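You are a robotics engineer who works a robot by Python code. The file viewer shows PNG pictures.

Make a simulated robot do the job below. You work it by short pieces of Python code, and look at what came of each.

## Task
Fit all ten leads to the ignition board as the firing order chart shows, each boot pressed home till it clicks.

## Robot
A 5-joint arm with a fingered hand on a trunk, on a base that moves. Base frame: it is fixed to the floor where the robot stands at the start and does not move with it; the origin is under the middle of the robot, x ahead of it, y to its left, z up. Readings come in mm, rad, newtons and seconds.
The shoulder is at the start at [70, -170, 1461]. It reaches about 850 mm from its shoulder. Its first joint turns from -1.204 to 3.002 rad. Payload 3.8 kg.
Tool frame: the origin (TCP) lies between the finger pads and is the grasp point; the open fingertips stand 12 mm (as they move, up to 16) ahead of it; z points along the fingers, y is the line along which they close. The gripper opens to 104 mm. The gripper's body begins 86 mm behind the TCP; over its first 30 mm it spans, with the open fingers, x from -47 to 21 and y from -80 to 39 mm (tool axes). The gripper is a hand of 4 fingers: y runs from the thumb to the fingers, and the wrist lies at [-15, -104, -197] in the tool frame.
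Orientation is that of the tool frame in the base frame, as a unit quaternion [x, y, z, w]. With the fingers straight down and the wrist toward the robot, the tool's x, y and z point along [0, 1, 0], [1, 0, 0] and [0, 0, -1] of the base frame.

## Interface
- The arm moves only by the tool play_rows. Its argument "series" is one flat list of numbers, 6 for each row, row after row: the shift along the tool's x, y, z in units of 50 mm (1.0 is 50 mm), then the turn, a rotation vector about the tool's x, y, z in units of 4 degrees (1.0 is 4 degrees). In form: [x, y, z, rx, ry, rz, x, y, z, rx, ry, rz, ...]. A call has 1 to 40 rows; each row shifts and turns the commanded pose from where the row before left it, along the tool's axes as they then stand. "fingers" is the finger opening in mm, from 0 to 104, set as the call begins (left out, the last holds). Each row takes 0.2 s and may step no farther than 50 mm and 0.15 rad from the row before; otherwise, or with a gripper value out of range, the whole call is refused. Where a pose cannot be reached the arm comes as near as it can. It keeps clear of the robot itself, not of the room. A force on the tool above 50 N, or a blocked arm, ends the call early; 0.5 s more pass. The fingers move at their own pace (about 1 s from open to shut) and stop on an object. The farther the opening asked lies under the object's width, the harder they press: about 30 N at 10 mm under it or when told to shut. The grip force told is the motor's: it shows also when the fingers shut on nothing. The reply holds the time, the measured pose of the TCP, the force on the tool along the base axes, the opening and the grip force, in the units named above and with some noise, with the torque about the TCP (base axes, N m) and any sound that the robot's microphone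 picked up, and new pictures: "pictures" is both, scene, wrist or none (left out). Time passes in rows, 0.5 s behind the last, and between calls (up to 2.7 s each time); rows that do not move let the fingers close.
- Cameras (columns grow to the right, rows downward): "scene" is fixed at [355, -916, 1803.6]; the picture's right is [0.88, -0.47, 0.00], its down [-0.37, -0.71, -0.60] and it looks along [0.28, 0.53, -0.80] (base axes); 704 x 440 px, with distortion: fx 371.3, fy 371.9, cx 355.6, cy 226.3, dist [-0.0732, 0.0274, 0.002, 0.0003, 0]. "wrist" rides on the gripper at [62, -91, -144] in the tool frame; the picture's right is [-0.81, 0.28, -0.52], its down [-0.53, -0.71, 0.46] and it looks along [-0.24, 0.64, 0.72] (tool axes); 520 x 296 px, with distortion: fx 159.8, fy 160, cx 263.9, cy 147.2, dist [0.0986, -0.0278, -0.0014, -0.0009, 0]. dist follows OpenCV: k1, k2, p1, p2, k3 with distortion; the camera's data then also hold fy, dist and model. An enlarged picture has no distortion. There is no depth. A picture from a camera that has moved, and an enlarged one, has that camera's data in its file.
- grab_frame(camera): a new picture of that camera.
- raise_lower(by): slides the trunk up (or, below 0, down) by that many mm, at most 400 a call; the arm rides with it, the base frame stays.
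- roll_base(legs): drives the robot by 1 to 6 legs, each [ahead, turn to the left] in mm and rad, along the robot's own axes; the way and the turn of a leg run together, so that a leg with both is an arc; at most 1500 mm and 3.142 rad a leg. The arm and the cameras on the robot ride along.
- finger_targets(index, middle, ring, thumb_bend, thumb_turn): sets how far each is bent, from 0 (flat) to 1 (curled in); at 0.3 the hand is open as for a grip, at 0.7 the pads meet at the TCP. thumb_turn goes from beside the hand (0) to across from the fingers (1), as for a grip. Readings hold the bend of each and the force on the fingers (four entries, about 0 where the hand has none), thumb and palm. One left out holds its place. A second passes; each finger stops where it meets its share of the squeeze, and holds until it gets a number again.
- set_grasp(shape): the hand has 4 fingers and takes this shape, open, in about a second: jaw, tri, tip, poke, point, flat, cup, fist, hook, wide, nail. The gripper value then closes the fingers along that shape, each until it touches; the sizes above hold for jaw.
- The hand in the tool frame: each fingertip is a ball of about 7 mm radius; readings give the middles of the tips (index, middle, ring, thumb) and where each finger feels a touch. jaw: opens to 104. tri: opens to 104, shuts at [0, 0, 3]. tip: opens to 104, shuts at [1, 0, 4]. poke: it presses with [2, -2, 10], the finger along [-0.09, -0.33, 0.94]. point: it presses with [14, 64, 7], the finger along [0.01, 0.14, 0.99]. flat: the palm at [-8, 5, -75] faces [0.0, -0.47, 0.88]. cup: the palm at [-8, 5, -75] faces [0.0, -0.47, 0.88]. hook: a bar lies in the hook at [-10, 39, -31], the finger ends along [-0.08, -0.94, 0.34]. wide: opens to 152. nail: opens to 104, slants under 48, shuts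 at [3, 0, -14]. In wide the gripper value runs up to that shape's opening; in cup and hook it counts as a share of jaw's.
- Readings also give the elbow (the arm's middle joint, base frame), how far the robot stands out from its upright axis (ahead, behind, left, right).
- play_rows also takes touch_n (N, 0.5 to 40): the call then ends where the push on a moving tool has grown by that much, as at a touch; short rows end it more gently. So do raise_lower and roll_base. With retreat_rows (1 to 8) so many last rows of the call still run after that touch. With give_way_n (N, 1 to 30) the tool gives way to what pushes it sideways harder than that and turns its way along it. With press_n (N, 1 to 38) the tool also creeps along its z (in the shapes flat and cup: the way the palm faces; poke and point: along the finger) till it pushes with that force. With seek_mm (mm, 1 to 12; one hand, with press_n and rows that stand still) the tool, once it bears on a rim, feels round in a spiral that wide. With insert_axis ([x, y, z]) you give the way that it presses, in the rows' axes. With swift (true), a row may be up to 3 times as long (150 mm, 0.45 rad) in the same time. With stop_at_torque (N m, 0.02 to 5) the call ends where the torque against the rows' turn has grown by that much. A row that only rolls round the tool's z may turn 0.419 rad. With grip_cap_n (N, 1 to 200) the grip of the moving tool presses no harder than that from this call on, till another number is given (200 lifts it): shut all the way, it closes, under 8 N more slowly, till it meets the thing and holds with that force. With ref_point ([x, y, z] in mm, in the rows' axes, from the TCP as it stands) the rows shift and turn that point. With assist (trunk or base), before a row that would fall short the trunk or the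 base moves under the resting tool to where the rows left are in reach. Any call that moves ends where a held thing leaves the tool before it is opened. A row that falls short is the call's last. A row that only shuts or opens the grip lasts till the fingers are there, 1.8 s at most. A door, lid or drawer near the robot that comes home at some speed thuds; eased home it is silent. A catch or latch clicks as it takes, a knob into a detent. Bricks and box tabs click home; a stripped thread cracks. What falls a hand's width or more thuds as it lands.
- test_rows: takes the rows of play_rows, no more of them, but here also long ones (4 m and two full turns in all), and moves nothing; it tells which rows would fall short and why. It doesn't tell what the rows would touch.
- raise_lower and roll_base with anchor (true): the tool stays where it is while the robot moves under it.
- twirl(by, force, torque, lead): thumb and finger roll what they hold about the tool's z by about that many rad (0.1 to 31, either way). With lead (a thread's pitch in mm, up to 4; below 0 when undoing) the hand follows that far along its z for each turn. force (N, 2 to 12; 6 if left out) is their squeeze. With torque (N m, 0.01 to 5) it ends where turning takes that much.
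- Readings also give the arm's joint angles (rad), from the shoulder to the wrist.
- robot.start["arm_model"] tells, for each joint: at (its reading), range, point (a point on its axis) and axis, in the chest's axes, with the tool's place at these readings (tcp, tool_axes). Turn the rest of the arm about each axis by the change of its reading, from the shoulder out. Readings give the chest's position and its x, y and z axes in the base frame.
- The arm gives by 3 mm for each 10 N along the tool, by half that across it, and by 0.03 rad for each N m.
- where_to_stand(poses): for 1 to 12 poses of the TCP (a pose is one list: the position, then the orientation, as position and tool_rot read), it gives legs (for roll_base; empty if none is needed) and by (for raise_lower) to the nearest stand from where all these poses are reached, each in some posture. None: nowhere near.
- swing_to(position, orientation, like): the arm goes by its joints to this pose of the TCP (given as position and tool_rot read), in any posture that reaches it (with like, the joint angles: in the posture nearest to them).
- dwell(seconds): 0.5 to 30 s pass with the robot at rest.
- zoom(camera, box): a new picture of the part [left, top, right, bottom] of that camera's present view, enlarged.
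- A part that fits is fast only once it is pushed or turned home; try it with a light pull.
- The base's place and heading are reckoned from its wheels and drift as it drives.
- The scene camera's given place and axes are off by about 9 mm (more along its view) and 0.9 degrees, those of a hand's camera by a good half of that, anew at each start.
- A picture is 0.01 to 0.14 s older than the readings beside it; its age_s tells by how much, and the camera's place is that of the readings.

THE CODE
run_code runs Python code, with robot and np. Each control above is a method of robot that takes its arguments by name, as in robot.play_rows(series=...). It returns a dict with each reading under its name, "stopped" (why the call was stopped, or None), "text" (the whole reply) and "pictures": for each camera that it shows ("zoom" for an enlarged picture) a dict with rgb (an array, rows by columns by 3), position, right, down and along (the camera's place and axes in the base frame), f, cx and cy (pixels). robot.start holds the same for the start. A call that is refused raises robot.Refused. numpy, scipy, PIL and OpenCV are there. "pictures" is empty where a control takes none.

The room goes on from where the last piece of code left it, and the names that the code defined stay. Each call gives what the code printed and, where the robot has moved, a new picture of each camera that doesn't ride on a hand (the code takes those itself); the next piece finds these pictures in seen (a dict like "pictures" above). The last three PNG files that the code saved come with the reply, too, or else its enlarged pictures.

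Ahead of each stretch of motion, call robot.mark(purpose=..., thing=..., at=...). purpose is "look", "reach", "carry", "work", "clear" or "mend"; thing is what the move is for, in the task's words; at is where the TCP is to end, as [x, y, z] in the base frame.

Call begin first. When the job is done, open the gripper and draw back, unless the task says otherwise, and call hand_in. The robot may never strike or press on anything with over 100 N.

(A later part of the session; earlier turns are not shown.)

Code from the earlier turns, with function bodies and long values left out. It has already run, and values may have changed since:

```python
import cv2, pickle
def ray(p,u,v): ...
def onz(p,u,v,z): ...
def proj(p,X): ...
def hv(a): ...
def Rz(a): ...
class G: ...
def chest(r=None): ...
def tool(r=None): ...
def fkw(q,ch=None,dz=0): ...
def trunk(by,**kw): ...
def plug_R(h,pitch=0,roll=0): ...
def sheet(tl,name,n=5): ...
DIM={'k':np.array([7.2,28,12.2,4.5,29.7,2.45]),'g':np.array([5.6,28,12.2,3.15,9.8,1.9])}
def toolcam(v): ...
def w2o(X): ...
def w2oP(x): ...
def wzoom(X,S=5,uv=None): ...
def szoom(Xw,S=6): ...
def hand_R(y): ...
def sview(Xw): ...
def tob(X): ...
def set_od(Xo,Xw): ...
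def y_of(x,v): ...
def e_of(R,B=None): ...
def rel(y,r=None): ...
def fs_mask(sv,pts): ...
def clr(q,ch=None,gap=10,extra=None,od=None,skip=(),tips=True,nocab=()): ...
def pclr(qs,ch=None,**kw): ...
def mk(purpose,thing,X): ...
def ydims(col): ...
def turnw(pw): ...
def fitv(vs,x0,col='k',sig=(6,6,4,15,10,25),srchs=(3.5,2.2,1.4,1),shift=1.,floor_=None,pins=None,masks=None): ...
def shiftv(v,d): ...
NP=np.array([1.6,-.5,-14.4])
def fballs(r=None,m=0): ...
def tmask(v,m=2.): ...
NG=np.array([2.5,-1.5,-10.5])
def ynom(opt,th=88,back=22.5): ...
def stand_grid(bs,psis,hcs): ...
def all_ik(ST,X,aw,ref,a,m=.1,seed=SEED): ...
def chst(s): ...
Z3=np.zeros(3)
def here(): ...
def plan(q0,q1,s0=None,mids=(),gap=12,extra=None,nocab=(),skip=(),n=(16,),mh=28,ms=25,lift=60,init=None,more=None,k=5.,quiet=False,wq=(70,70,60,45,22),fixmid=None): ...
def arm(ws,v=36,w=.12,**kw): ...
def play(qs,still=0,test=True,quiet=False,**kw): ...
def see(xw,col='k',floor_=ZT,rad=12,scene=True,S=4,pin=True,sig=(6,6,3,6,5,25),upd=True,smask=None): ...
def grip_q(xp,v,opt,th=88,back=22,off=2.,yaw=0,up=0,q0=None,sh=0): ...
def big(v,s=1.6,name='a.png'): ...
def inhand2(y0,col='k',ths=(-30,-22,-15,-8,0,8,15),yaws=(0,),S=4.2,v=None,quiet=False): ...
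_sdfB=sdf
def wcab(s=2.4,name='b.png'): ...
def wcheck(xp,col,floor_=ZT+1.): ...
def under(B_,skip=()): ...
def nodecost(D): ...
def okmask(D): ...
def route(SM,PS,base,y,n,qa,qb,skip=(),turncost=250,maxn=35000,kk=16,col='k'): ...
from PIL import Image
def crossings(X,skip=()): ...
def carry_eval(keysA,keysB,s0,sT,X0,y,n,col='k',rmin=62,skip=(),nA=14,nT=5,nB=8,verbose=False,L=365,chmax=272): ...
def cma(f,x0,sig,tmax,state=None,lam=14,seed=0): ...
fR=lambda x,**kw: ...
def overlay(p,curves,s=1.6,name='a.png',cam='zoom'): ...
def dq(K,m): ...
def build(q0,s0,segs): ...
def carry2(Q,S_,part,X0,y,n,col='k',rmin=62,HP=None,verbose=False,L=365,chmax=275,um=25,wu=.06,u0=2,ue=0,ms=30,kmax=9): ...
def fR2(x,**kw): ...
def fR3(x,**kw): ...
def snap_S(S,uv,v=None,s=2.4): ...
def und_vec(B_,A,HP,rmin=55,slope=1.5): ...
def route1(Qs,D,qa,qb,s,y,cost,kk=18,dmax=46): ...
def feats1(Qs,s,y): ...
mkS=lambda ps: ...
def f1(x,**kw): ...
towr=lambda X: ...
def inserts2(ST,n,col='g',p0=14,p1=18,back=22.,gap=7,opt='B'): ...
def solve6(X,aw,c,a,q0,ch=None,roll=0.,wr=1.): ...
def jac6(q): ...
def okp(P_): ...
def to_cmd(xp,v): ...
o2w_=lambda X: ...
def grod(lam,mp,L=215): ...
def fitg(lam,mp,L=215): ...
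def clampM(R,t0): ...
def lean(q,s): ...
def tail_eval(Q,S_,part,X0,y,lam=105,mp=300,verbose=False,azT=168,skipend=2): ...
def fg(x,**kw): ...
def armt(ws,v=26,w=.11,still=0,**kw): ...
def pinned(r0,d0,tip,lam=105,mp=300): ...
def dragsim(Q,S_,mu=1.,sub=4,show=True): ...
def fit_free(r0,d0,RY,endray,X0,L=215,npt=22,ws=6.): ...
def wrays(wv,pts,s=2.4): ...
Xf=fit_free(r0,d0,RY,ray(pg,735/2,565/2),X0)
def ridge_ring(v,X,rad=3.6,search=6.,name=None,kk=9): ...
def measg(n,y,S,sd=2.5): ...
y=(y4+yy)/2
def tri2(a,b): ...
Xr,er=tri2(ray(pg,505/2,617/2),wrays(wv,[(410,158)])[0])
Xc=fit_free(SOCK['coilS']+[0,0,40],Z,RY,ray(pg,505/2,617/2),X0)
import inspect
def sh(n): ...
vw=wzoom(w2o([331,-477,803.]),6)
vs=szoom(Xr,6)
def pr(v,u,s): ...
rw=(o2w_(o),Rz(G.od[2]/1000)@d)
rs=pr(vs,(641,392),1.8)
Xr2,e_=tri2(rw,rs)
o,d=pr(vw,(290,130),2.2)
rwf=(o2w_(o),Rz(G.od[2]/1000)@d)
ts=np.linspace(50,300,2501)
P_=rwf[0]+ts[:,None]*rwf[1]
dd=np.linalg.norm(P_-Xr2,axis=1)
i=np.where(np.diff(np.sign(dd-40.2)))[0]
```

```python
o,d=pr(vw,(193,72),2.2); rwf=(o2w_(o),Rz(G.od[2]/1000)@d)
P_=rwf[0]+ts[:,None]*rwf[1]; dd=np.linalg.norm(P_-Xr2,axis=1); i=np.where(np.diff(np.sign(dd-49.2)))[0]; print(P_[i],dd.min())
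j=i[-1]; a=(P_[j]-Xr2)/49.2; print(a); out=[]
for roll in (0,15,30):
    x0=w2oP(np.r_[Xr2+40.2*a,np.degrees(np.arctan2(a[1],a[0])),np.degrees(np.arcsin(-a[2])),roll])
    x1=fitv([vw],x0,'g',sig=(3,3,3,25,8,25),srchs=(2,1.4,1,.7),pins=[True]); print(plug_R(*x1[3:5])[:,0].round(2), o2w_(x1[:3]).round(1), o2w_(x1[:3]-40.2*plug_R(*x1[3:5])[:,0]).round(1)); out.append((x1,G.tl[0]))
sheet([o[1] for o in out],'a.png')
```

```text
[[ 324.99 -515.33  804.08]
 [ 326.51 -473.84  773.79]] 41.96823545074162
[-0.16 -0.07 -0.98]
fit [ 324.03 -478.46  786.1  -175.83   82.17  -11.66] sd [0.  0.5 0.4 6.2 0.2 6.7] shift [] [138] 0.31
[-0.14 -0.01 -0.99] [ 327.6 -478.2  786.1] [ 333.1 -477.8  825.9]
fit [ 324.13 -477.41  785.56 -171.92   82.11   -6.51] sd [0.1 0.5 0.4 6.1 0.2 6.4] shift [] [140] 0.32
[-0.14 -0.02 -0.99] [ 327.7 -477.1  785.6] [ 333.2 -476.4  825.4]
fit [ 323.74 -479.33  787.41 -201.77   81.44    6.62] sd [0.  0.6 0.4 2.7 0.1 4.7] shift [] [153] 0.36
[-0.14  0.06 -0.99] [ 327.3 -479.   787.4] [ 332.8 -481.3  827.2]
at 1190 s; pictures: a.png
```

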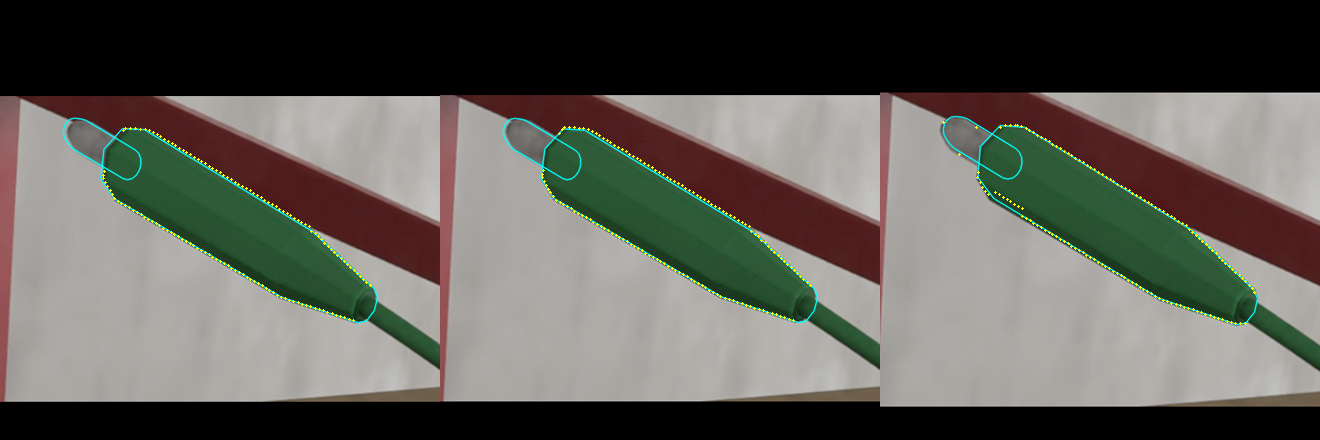

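```python
XF=np.array([327.5,-476.5,785.5]); AW=np.array([-.14,-.03,-.99]); AW/=np.linalg.norm(AW)
print(tob(XF),tob(XF-40*AW))
b0=here()[:2]
ST=stand_grid([b0],[20,25,30,35,40,45,52.1],[1330,1360,1390,1420,1453])
for th in (76,):
    yB=ynom('B',th,22)
    H=all_ik(ST,XF,AW,yB[:3],hand_R(yB)[:,0])
    for s,L_ in zip(ST,H):
        for q,Rw in L_:
            h,so=clr(q,chst(s),24,od=Z3,nocab=('green',))
            if h[0]>-6: print(th,s[2:],q.round(2),'e',round(e_of(Rw)),h,so)
I_=inserts2(ST,'mod')
for s,o in zip(ST,I_):
    for d_ in o:
        if d_['hard'][0]>5: print('ins',s[2:],d_['q'].round(2),d_['e'],d_['hard'],d_['opened'],d_['soft'])
```

```text
[-210.53   36.99  785.5 ] [-204.82   37.46  825.09]
76 [  20. 1360.] [-0.97  0.35  1.49  0.75 -1.16] e -4 (4.2, 'idx1', 'table') (143.2, 'ring3', 'r')
76 [  20. 1390.] [-0.89  0.29  1.35  0.79 -1.19] e -8 (2.1, 'idx1', 'table') (142.1, 'ring3', 'r')
76 [  20. 1420.] [-0.8   0.24  1.19  0.85 -1.21] e -10 (0.5, 'idx1', 'table') (141.2, 'ring3', 'r')
76 [  20. 1453.] [-0.68  0.2   0.97  0.95 -1.23] e -12 (-0.9, 'idx1', 'table') (140.5, 'ring3', 'r')
76 [  25. 1360.] [-1.    0.38  1.43  0.85 -1.14] e 1 (8.0, 'idx1', 'table') (145.0, 'ring3', 'r')
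76 [  25. 1390.] [-0.91  0.31  1.29  0.88 -1.16] e -2 (5.7, 'idx1', 'table') (143.9, 'ring3', 'r')
76 [  25. 1420.] [-0.81  0.26  1.12  0.94 -1.18] e -5 (3.9, 'idx1', 'table') (143.0, 'ring3', 'r')
76 [  25. 1453.] [-0.69  0.22  0.89  1.04 -1.2 ] e -7 (2.2, 'idx1', 'table') (142.1, 'ring3', 'r')
76 [  30. 1360.] [-1.02  0.39  1.35  0.95 -1.13] e 7 (11.5, 'idx1', 'table') (146.7, 'ring3', 'r')
76 [  30. 1390.] [-0.93  0.32  1.21  0.98 -1.15] e 3 (9.1, 'idx1', 'table') (145.5, 'ring3', 'r')
76 [  30. 1420.] [-0.82  0.27  1.04  1.04 -1.16] e 0 (7.1, 'idx1', 'table') (144.6, 'ring3', 'r')
76 [  30. 1453.] [-0.68  0.23  0.79  1.15 -1.18] e -3 (5.3, 'idx1', 'table') (143.7, 'ring3', 'r')
76 [  35. 1360.] [-1.03  0.38  1.27  1.05 -1.13] e 11 (9.7, 'th1', 'table') (147.8, 'ring2', 'r')
76 [  35. 1390.] [-0.93  0.32  1.13  1.08 -1.14] e 8 (12.2, 'th1', 'table') (147.0, 'ring3', 'r')
76 [  35. 1420.] [-0.82  0.27  0.94  1.15 -1.15] e 5 (10.2, 'idx1', 'table') (146.1, 'ring3', 'r')
76 [  35. 1453.] [-0.67  0.23  0.66  1.26 -1.17] e 2 (8.2, 'idx1', 'table') (145.1, 'ring3', 'r')
76 [  40. 1360.] [-1.04  0.37  1.18  1.15 -1.13] e 16 (6.8, 'th1', 'table') (148.4, 'ring2', 'r')
76 [  40. 1390.] [-0.93  0.31  1.03  1.19 -1.14] e 12 (9.2, 'th1', 'table') (147.9, 'ring2', 'r')
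76 [  40. 1420.] [-0.81  0.27  0.83  1.26 -1.14] e 9 (11.3, 'th1', 'table') (147.3, 'ring3', 'r')
76 [  40. 1453.] [-0.62  0.22  0.46  1.41 -1.16] e 6 (10.7, 'idx1', 'table') (146.3, 'ring3', 'r')
76 [  45. 1360.] [-1.03  0.35  1.09  1.25 -1.13] e 19 (4.2, 'th1', 'table') (148.9, 'ring2', 'r')
76 [  45. 1390.] [-0.92  0.3   0.92  1.29 -1.13] e 16 (6.5, 'th1', 'table') (148.5, 'ring2', 'r')
76 [  45. 1420.] [-0.79  0.25  0.68  1.38 -1.14] e 13 (8.7, 'th1', 'table') (148.0, 'ring2', 'r')
76 [  52.1 1360. ] [-1.02  0.31  0.93  1.39 -1.14] e 24 (1.0, 'th1', 'table') (149.5, 'ring2', 'r')
76 [  52.1 1390. ] [-0.89  0.27  0.72  1.46 -1.14] e 21 (3.1, 'th1', 'table') (149.1, 'ring2', 'r')
ins [  20. 1360.] [-1.06  1.16  1.4   1.25 -0.9 ] 38 (16.2, 'idx2', 'coil') (15.4, 'idx2', 'coil') (32.3, 'th2', '2')
ins [  20. 1390.] [-1.    1.01  1.39  1.14 -0.88] 27 (12.7, 'idx2', 'coil') (12.1, 'idx2', 'coil') (33.1, 'idx1', 'green')
ins [  20. 1420.] [-0.93  0.87  1.36  1.06 -0.88] 18 (11.8, 'idx2', 'coil') (11.6, 'idx2', 'coil') (26.2, 'idx2', 'green')
ins [  20. 1453.] [-0.85  0.74  1.29  0.99 -0.9 ] 9 (7.9, 'idx2', 'boot coilS') (5.6, 'idx2', 'boot coilS') (19.1, 'idx2', 'green')
ins [  25. 1390.] [-1.04  1.    1.3   1.26 -0.92] 33 (14.2, 'idx2', 'coil') (13.4, 'idx2', 'coil') (34.2, 'th2', '2')
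ins [  25. 1420.] [-0.96  0.87  1.26  1.18 -0.91] 24 (12.3, 'idx2', 'coil') (11.8, 'idx2', 'coil') (30.7, 'idx1', 'green')
ins [  25. 1453.] [-0.88  0.74  1.19  1.13 -0.92] 15 (11.7, 'idx2', 'coil') (10.3, 'idx2', 'boot coilS') (23.5, 'idx2', 'green')
ins [  30. 1390.] [-1.07  0.97  1.21  1.36 -0.96] 37 (15.9, 'idx2', 'coil') (15.2, 'idx2', 'coil') (32.8, 'th2', '2')
ins [  30. 1420.] [-0.99  0.85  1.16  1.3  -0.94] 29 (13.0, 'idx2', 'coil') (12.3, 'idx2', 'coil') (33.4, 'idx1', 'green')
ins [  30. 1453.] [-0.9   0.73  1.08  1.25 -0.93] 20 (12.0, 'idx2', 'coil') (11.6, 'idx2', 'coil') (27.4, 'idx2', 'green')
ins [  35. 1390.] [-1.1   0.93  1.12  1.45 -0.99] 41 (17.5, 'idx2', 'coil') (16.8, 'idx2', 'coil') (31.3, 'th2', '2')
ins [  35. 1420.] [-1.01  0.82  1.06  1.4  -0.97] 33 (14.0, 'idx2', 'coil') (13.3, 'idx2', 'coil') (34.7, 'th2', '2')
ins [  35. 1453.] [-0.91  0.71  0.97  1.37 -0.95] 24 (12.4, 'idx2', 'coil') (11.8, 'idx2', 'coil') (30.5, 'idx1', 'green')
ins [  40. 1420.] [-1.02  0.77  0.96  1.5  -0.99] 36 (15.1, 'idx2', 'coil') (14.3, 'idx2', 'coil') (33.7, 'th2', '2')
ins [  40. 1453.] [-0.91  0.67  0.84  1.48 -0.97] 28 (12.8, 'idx2', 'coil') (12.1, 'idx2', 'coil') (32.3, 'idx1', 'green')
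ins [  45. 1420.] [-1.02  0.72  0.84  1.6  -1.01] 38 (16.1, 'idx2', 'coil') (15.3, 'idx2', 'coil') (33.0, 'th2', '2')
ins [  45. 1453.] [-0.9   0.63  0.7   1.6  -0.99] 30 (13.4, 'idx2', 'coil') (12.7, 'idx2', 'coil') (33.7, 'idx1', 'green')
ins [  52.1 1420. ] [-0.99  0.63  0.63  1.75 -1.04] 40 (17.0, 'idx2', 'coil') (16.3, 'idx2', 'coil') (32.5, 'th2', '2')
ins [  52.1 1453. ] [-0.82  0.55  0.4   1.81 -1.  ] 32 (13.9, 'idx2', 'coil') (13.1, 'idx2', 'coil') (34.7, 'idx1', 'green')
at 1190 s; pictures: none, as the robot has not moved
```

```python
s0=here(); s1=s0.copy(); s1[2]=38; s2=s1.copy(); s2[3]=1420
for s in list(np.linspace(s0,s1,6))+list(np.linspace(s1,s2,3))[1:]:
    print(s[2:].round(),fkw(G.q,chst(s))[0].round(),clr(G.q,chst(s),17,od=Z3))
yB=ynom('B',76,22)
(qg,Rw),=all_ik(s2[None],XF,AW,yB[:3],hand_R(yB)[:,0])[0]
eg=hv(e_of(Rw))
(qpre,Rw2),=all_ik(s2[None],XF-eg*42+[0,0,6],AW,yB[:3],hand_R(yB)[:,0])[0]
print(qg,qpre,e_of(Rw),e_of(Rw2),fkw(qpre,chst(s2))[0],clr(qpre,chst(s2),26,od=Z3),clr(qg,chst(s2),26,od=Z3))
(P1,)=plan(G.q,qpre,s0=s2,gap=26,n=(14,),lift=0,mh=25,ms=22)
for q in P1: print(q.round(2),fkw(q,chst(s2))[0].round(),clr(q,chst(s2),26,od=Z3))
print({k_:G.last[k_] for k_ in G.last if k_ not in('pictures','text')})
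```

```text
[  52. 1454.] [ 390. -522.  956.] ((28.2, 'th1', 'mod'), (19.1, 'idx1', 'green'))
[  49. 1454.] [ 377. -536.  956.] ((37.1, 'th1', 'mod'), (32.8, 'idx1', 'green'))
[  46. 1454.] [ 363. -549.  956.] ((50.2, 'th1', 'mod'), (48.6, 'idx1', 'green'))
[  44. 1454.] [ 348. -561.  956.] ((65.7, 'th1', 'mod'), (65.1, 'idx1', 'green'))
[  41. 1454.] [ 332. -572.  956.] ((83.1, 'th1', 'mod'), (81.9, 'idx1', 'green'))
[  38. 1454.] [ 316. -583.  956.] ((99.7, 'th1', 'table'), (98.6, 'idx1', 'green'))
[  38. 1437.] [ 316. -583.  939.] ((85.4, 'th1', 'table'), (93.3, 'idx1', 'green'))
[  38. 1420.] [ 316. -583.  922.] ((72.0, 'th1', 'table'), (88.9, 'idx1', 'green'))
[-0.82  0.27  0.88  1.21 -1.15] [-0.86  0.22  0.84  1.28 -1.19] 7.3295185111324725 6.347463651599541 [ 299.38 -478.62  811.6 ] ((53.3, 'idx1', 'table'), (43.5, 'idx0', 'green')) ((11.9, 'idx1', 'table'), (10.9, 'mid1', 'green'))
cost 422 hard 50 th1 @7 soft 40 idx0 @12 top 922 len 153
[-0.91  0.44  0.6   1.81 -1.12] [ 315. -576.  914.] ((66.1, 'th1', 'table'), (80.9, 'idx1', 'green'))
[-0.9   0.42  0.62  1.77 -1.13] [ 314. -568.  906.] ((61.5, 'th1', 'table'), (74.8, 'idx1', 'green'))
[-0.9   0.4   0.64  1.73 -1.13] [ 313. -561.  898.] ((57.6, 'th1', 'table'), (69.2, 'idx1', 'green'))
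[-0.9   0.39  0.66  1.69 -1.14] [ 311. -553.  890.] ((54.3, 'th1', 'table'), (63.9, 'idx1', 'green'))
[-0.89  0.37  0.68  1.66 -1.15] [ 310. -546.  882.] ((51.9, 'th1', 'table'), (58.6, 'idx1', 'green'))
[-0.89  0.35  0.69  1.62 -1.15] [ 309. -538.  874.] ((50.4, 'th1', 'table'), (53.5, 'idx1', 'green'))
[-0.89  0.34  0.71  1.58 -1.16] [ 308. -531.  866.] ((49.9, 'th1', 'table'), (48.9, 'idx1', 'green'))
[-0.88  0.32  0.73  1.54 -1.16] [ 307. -524.  858.] ((50.3, 'th1', 'table'), (45.0, 'idx1', 'green'))
[-0.88  0.3   0.75  1.5  -1.17] [ 305. -516.  850.] ((51.1, 'th1', 'table'), (42.0, 'idx1', 'green'))
[-0.88  0.29  0.77  1.46 -1.17] [ 304. -509.  843.] ((52.0, 'th1', 'table'), (40.2, 'idx1', 'green'))
[-0.87  0.27  0.79  1.41 -1.18] [ 303. -501.  835.] ((52.8, 'th1', 'table'), (39.5, 'idx0', 'green'))
[-0.87  0.25  0.8   1.37 -1.18] [ 302. -494.  827.] ((53.6, 'th1', 'table'), (39.5, 'idx0', 'green'))
[-0.86  0.24  0.82  1.33 -1.19] [ 301. -486.  819.] ((53.5, 'idx1', 'table'), (40.4, 'idx0', 'green'))
[-0.86  0.22  0.84  1.28 -1.19] [ 299. -479.  812.] ((53.3, 'idx1', 'table'), (43.5, 'idx0', 'green'))
{'stopped': None, 'time_s': 1189.3, 'position': [387.5, -522.2, 954.8], 'tool_rot': [-0.205, 0.747, 0.215, 0.596], 'wrist_force': [0.1, -0.8, 0.1], 'moment': [0.02, 0.0, -0.01], 'finger_gap': 17.1, 'finger_force': 0.0, 'shape': 'nail', 'bend': [0.72, 0.93, 0.95, 0.5, 1.0], 'finger forces': [0.0, 0.0, 0.0, 0.1, 0.0, 0.0], 'fingertips': [[2.8, 15.5, -13.5], [-9.3, -4.4, -46.8], [-25.8, -6.5, -54.6], [2.2, -15.8, -14.9]], 'joint angles': [-0.908, 0.456, 0.0, 0.569, 0.0, 1.845, -1.11], 'elbow': [262.1, -572.7, 1242.7], "joints allow a turn about the tool's z of": [0.0, 0.0], 'trunk travel left (down, up)': [-906.0, 34.0], 'robot x, y, heading': [96.8, -260.3, 0.923], 'stands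 out': [272.0, 305.0, 309.0, 487.0], 'chest position': [100.5, -256.6, 1453.6], 'chest axes': [[0.6012, 0.7991, 0.0001], [-0.7991, 0.6012, 0.0002], [0.0001, -0.0002, 1.0]], 'stops so far': 2}
at 1190 s; pictures: none, as the robot has not moved
```

```python
mk('reach','green lead, free boot',fkw(qg,chst(s2))[0])
r=turnw(38)
assert not r['stopped']
r=trunk(1420-chest()[0][2])
print(here())
s2=here(); (qpre,Rw2),=all_ik(s2[None],XF-eg*42+[0,0,6],AW,yB[:3],hand_R(yB)[:,0])[0]
P1=np.linspace(G.q,qpre,13)[1:]; print(pclr(P1,gap=26))
r=arm(P1,v=26,fingers=26)
w_=wcab()
```

```text
t 1190.9 stop None pos [ 312.9 -583.5  954.6] F [0.7, -0.8, 0.3] M [0.0, 0.0, -0.01] gap 17.1 grip 0.0 hc 1453.6 psi 38.5 {'stops so far': 2}
t 1192.0 stop None pos [ 313.3 -584.9  921.4] F [-0.4, -0.2, 0.8] M [0.01, -0.01, -0.02] gap 17.1 grip 0.0 hc 1419.4 psi 38.6 {'stops so far': 2}
[ 107.79 -253.57   37.89 1419.4 ]
((50.7, 'th1', 'table', 5), (39.8, 'idx0', 'green', 9))
t 1193.9 stop None pos [ 296.6 -478.3  810.3] F [-0.3, 0.0, -0.5] M [0.01, 0.01, -0.02] gap 25.3 grip 0.1 hc 1419.5 psi 38.6 {'stops so far': 2}
at 1194 s; pictures: scene, b.png
```

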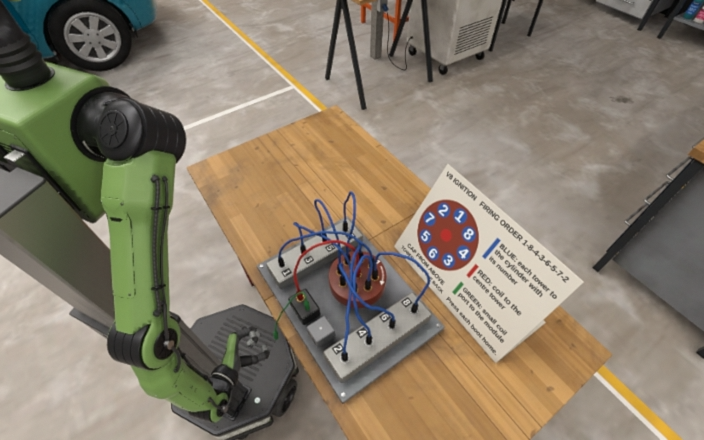

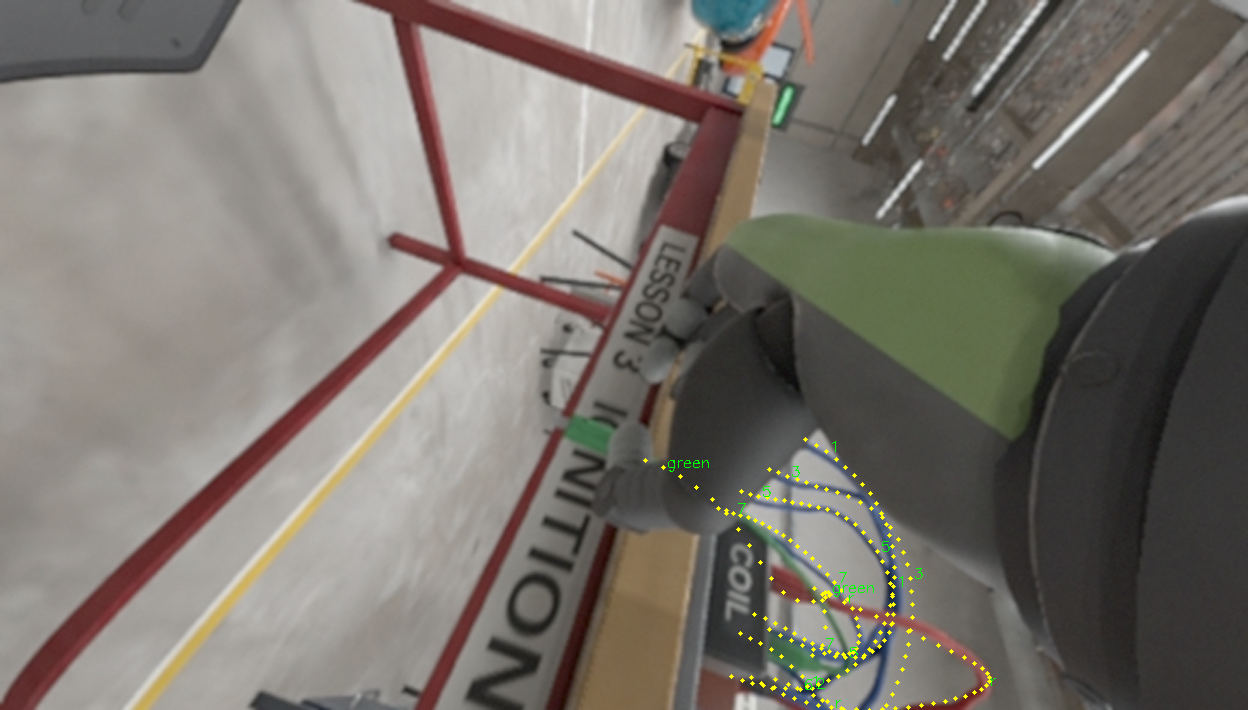

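```python
vs=szoom(XF-20*AW,6); big(vs,1.8,'c.png')
vw=wzoom(w2o(XF-15*AW),5); big(vw,2.2,'b.png')
```

```text
at 1194 s; pictures: c.png, b.png
```

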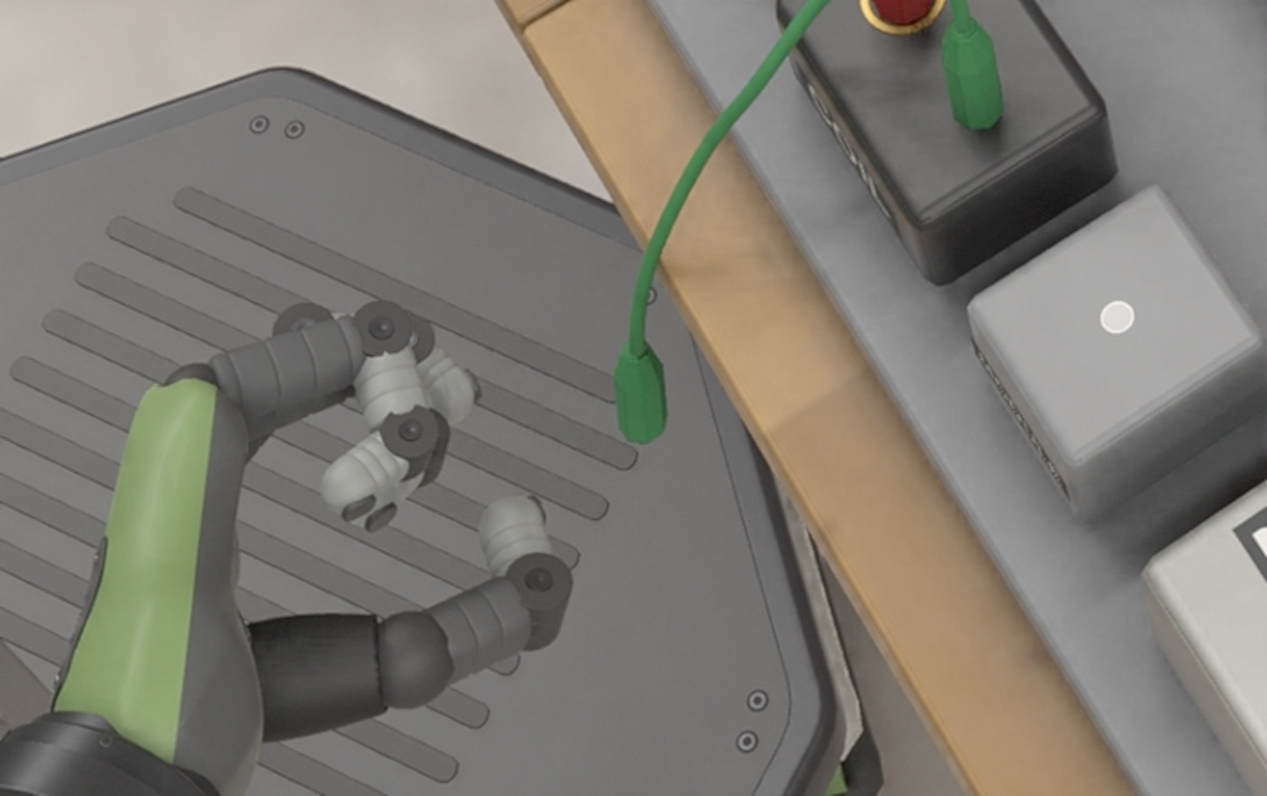

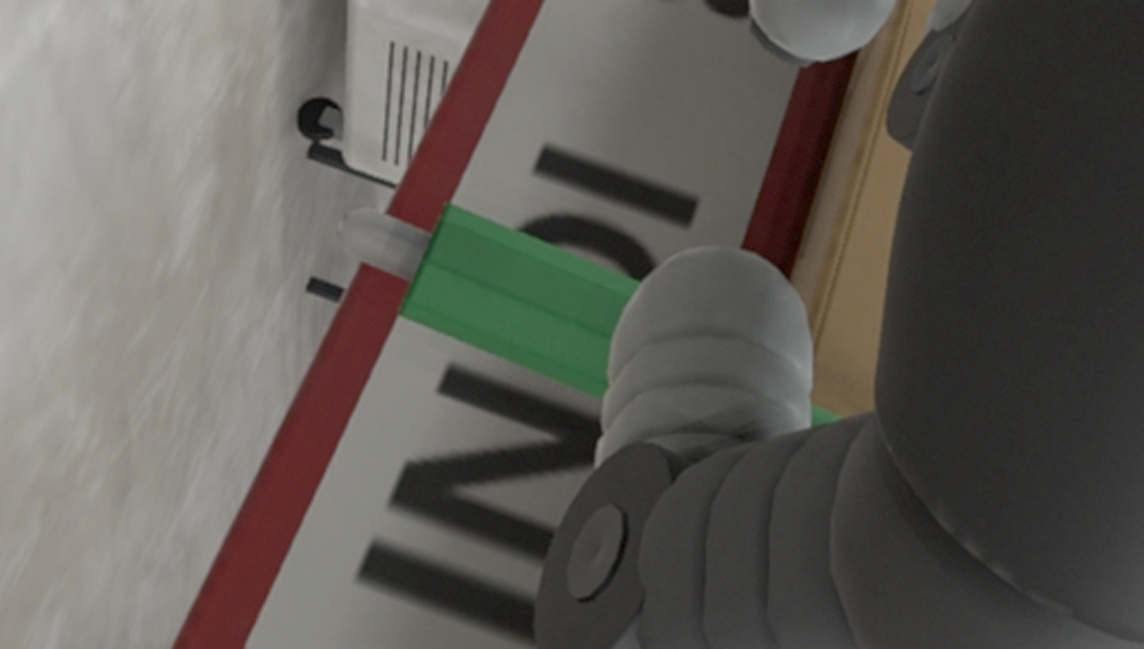

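```python
xw=np.r_[XF,np.degrees(np.arctan2(AW[1],AW[0])),np.degrees(np.arcsin(-AW[2])),0]
print(pr(vs,(643,432),1.8), onz(vs,(643-.4)/1.8,(432-.4)/1.8,785.5), onz(vs,(637-.4)/1.8,(348-.4)/1.8,825))
xs=fitv([vs],xw,'g',sig=(5,5,.3,20,3,25),srchs=(3,2,1.4,1),pins=[False]); t1=G.tl[0]
print(plug_R(*xs[3:5])[:,0].round(2))
od0=G.od.copy()
xp,v=see(xs,'g',floor_=None,S=5,upd=False,sig=(6,6,3,30,5,25))
print(plug_R(*xp[3:5])[:,0].round(2),o2w_(xp[:3]))
sheet(G.tl+[t1],'a.png')
y_=y_of(xp,v); print(y_); rel(y_)
```

```text
(array([ 352.88, -912.57, 1791.37]), array([-0.02,  0.4 , -0.92])) [ 327.05 -476.62  785.5 ] [ 334.33 -472.21  825.  ]
fit [ 327.89 -474.01  785.51 -160.16   80.83    7.25] sd [0.1 0.2 0.1 2.7 0.3 4.4] shift [] [75] 0.14
[-0.15 -0.05 -0.99]
fit [ 317.2  -479.43  784.83 -160.68   79.07    8.3 ] sd [ 0.7  0.4  0.2  1.5  1.1 12.2] shift [] [73] 0.36
fit [ 316.42 -480.01  784.57 -160.84   80.73    7.4 ] sd [0.6 0.4 0.1 1.5 0.3 3.4] shift [0.74 1.13 0.77] [73, 75] 0.19
moved [-7.1 -4.9 -0.9 -1.4 -0.1  0.2]
[-0.15 -0.05 -0.99] [ 320.74 -478.84  784.57]
[ 17.26  -4.76  26.98 -77.48  -1.09   0.  ]
   index back 23.6 boot outward by 35.5 side 24.3
   middle back 41.7 boot outward by 66.1 side 0.6
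   thumb back 22.6 boot outward by 37.4 side -16.6
at 1194 s; pictures: a.png
```

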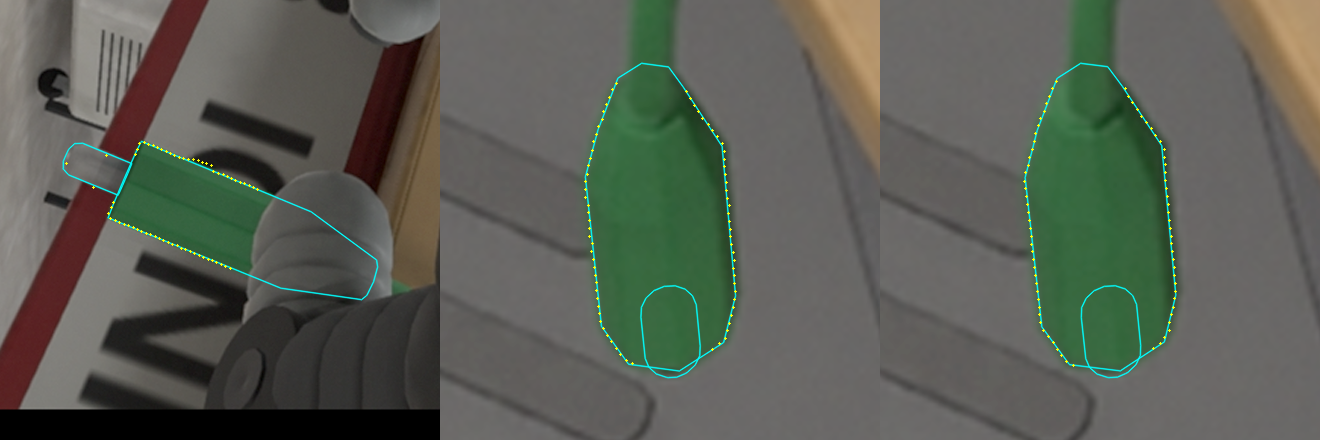

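```python
p,R=tool(); ft=np.array(G.last['fingertips'])
pc,Rc=toolcam(v)
im=cv2.resize(vs['rgb'],None,fx=1.8,fy=1.8,interpolation=cv2.INTER_CUBIC)
od_=G.od.copy(); set_od(xp[:3],xs[:3]); od_new=G.od.copy(); print(od_,od_new)
for od,colr in ((od_,(255,255,0)),(od_new,(255,0,255))):
    G.od=od.copy()
    for t in ft[[0,1,3]]:
        X=o2w_(pc+Rc@t); u=np.ravel(proj(vs,X[None]))*1.8+.4; rr=7*vs['f']*1.8/((X-vs['position'])@vs['along']); cv2.circle(im,(int(u[0]),int(u[1])),int(rr),colr,1)
G.od=od_.copy()
Image.fromarray(cv2.resize(im[280:640,280:720],None,fx=2.4,fy=2.4,interpolation=cv2.INTER_CUBIC)).save('a.png'); print(ft, pc-p)
```

```text
[ 10.3    5.06 -12.41] [8.2  3.83 6.82]
[[  2.4  20.  -12.7]
 [ -9.1  -3.4 -46.6]
 [-25.8  -6.5 -54.6]
 [  3.  -20.9 -14.5]] [0.61 1.3  0.17]
at 1194 s; pictures: a.png
```

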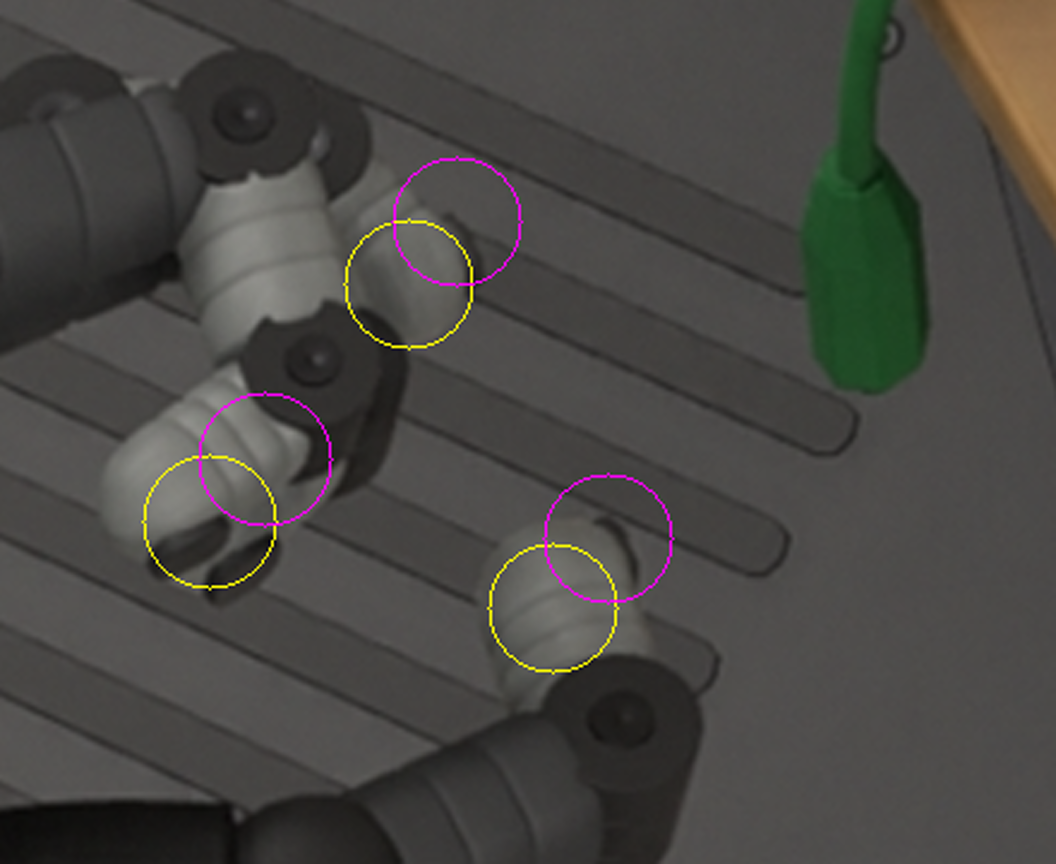

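```python
sv=sview(XF-20*AW); sv=shiftv(sv,[.3,1.2,0])
x0=w2oP(xs); x0[:3]-=[.3,1.2,0]
xp=fitv([v,sv],x0,'g',sig=(4,4,3,20,4,25),masks=[tmask(v),fs_mask(sv,fballs(m=1))],pins=[True,False],srchs=(3,2,1.4,.9),shift=.5); sheet(G.tl,'a.png')
y_=y_of(xp,v); print(y_); rel(y_); print(o2w_(xp[:3]))
for off in (2.,):
    qg=grip_q(xp,v,'B',76,22,off=off); print(qg,fkw(qg)[0],clr(qg,gap=26))
print(NP,NG)
```

```text
fit [ 322.94 -475.36  783.56 -160.55   80.65    7.3 ] sd [0.2 0.2 0.1 1.7 0.3 3.6] shift [ 0.16 -0.01  0.01] [75, 75] 0.28
[ 15.58  -0.87  33.84 -77.55  -1.15   0.  ]
   index back 23.3 boot outward by 42.6 side 20.4
   middle back 41.4 boot outward by 73.2 side -3.4
   thumb back 22.3 boot outward by 44.5 side -20.5
[ 327.31 -474.27  783.56]
[-0.84  0.27  0.92  1.15 -1.14] [ 335.96 -475.2   802.53] ((12.6, 'idx1', 'table'), (11.0, 'mid1', 'green'))
[  1.6  -0.5 -14.4] [  2.5  -1.5 -10.5]
at 1194 s; pictures: a.png
```

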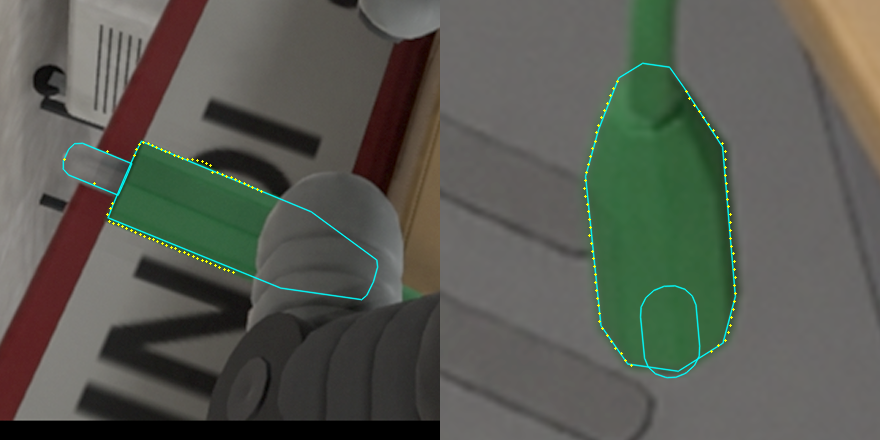

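```python
print(y)
qg=grip_q(xp,v,'B',76,22,off=0.5)
r=arm(np.linspace(G.q,qg,5)[1:],v=11,still=2)
vs=szoom(XF-20*AW,6); big(vs,1.8,'b.png')
x2,y2=wcheck(xp,'g',floor_=None)
```

```text
[ 24.3   -3.18  -8.2  -79.19  -4.89   0.  ]
t 1195.6 stop None pos [ 338.4 -474.5  801.1] F [0.2, 0.2, -0.1] M [0.02, 0.02, 0.02] gap 25.3 grip 0.0 hc 1419.5 psi 38.6 {'mean force': [0.22, 0.02, -0.24], 'stops so far': 2}
fit [ 319.96 -477.65  782.63 -161.26   80.72   -0.89] sd [ 0.3  0.3  0.1  0.9  0.4 10.2] shift [] [105] 0.65
[ 24.3   -0.76  -9.65 -75.52   0.09   0.  ]
   index back 21.9 boot outward by -2.5 side 20.8
   middle back 41.6 boot outward by 27.4 side -2.6
   thumb back 21.9 boot outward by -0.6 side -20.1
at 1196 s; pictures: scene, b.png, c.png
```

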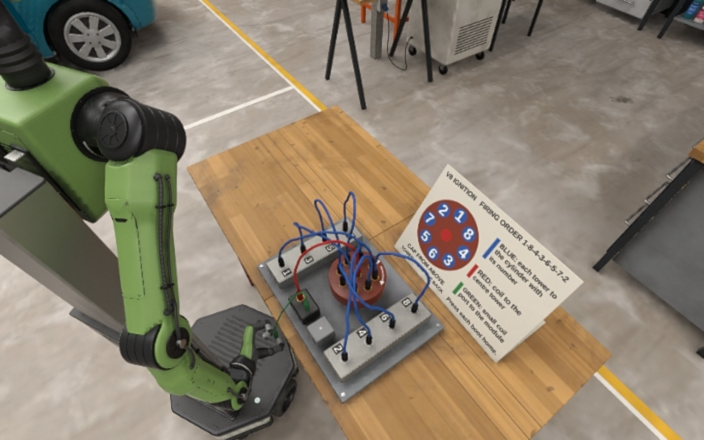

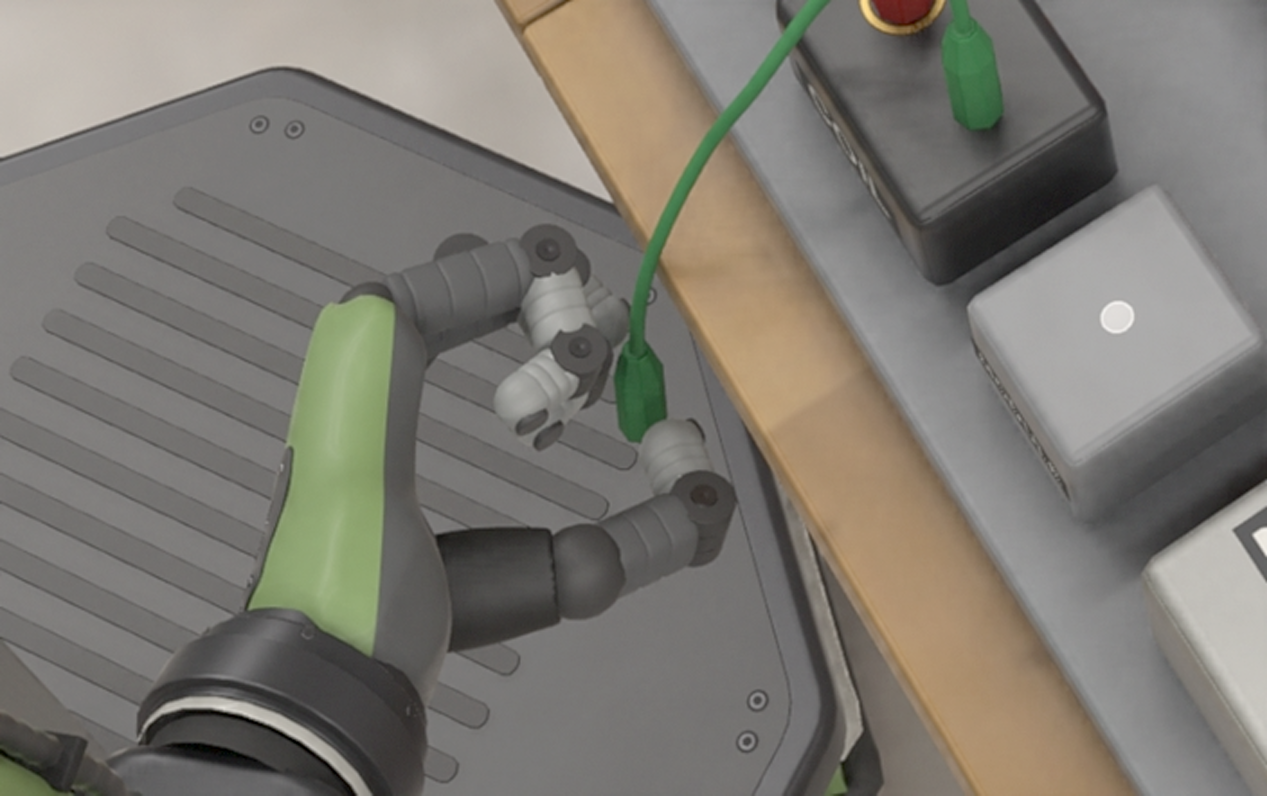

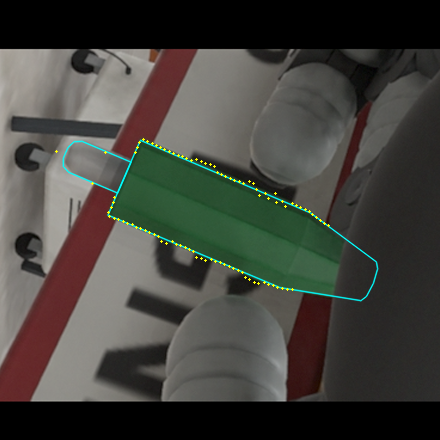

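```python
r=play([G.q],still=6,fingers=0,grip_cap_n=8,test=False); print(r['finger forces'],r['fingertips'],r['bend'])
if r['finger_gap']>4 and r['finger forces'][4]>3:
    r=play([G.q],still=3,fingers=0,grip_cap_n=26,test=False); print(r['finger forces'],r['fingertips'],r['bend'])
y=inhand2(np.array([24.3,-1.5,-8.,-76,0,0]),'g',ths=(-8,0,8)); rel(y)
vs=szoom(XF-20*AW,6); big(vs,1.8,'b.png')
```

```text
t 1198.0 stop None pos [ 337.6 -474.1  801.9] F [-1.0, -0.3, -0.5] M [0.02, 0.01, -0.02] gap 5.5 grip 8.5 hc 1419.5 psi 38.6 {'mean force': [-0.13, -0.08, -0.2], 'touch': [[2.7, 4.7, -11.9], None, None, [1.8, -8.5, -12.6]], 'stops so far': 2}
[7.2, 0.0, 0.0, 0.0, 7.0, 0.1] [[3.0, 8.5, -12.8], [-8.4, -2.8, -57.1], [-24.4, -6.0, -64.8], [3.3, -12.9, -14.5]] [0.75, 1.0, 1.0, 0.5, 1.0]
t 1198.9 stop None pos [ 337.5 -474.1  801.9] F [0.6, -0.1, -0.7] M [0.01, 0.01, 0.0] gap 4.5 grip 26.4 hc 1419.5 psi 38.6 {'mean force': [-0.01, 0.12, 0.14], 'touch': [[3.0, 3.4, -11.7], None, None, [4.3, -8.2, -10.8]], 'stops so far': 2}
[22.4, 0.0, 0.1, 0.1, 21.6, 0.0] [[3.8, 8.5, -12.9], [-8.4, -2.0, -58.2], [-24.8, -4.1, -65.1], [3.9, -11.5, -15.0]] [0.75, 1.0, 1.0, 0.5, 1.0]
in hand [ 23.4  -1.1  -5.3 -74.5   0.1 -10.5] ([82], 0.42)
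   index back 20.9 boot outward by 2.1 side 9.7
   middle back 44.8 boot outward by 42.5 side -0.8
   thumb back 21.4 boot outward by 4.2 side -10.3
at 1199 s; pictures: scene, a.png, b.png
```

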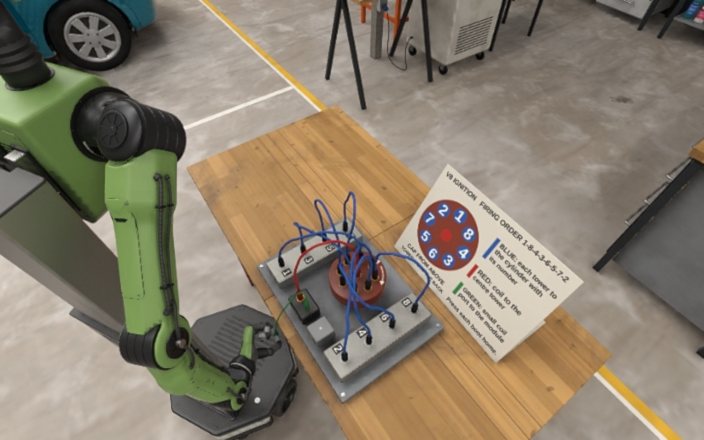

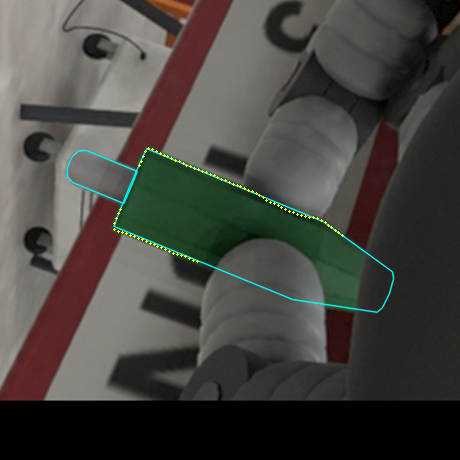

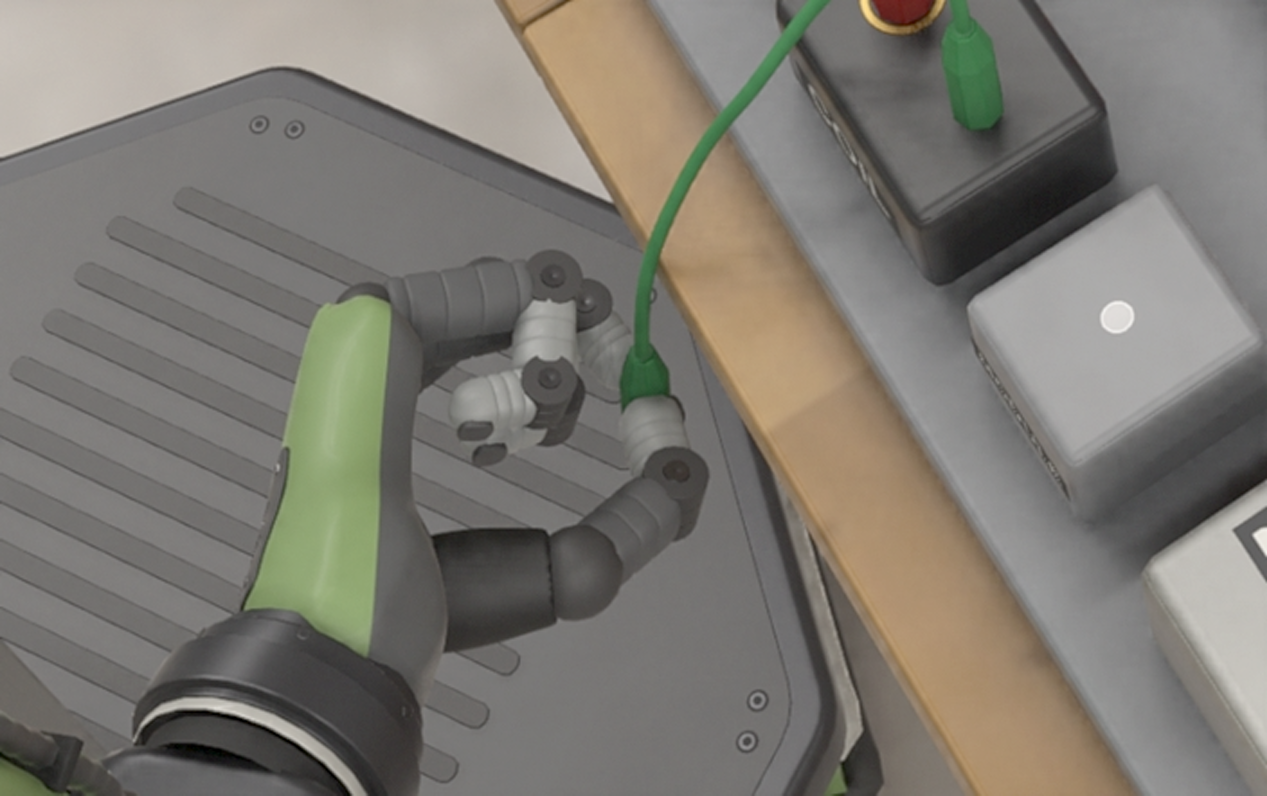

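```python
vs=szoom([400,-490,930],5); big(vs,1.8,'b.png'); w_=wcab(name='c.png')
```

```text
at 1199 s; pictures: b.png, c.png
```

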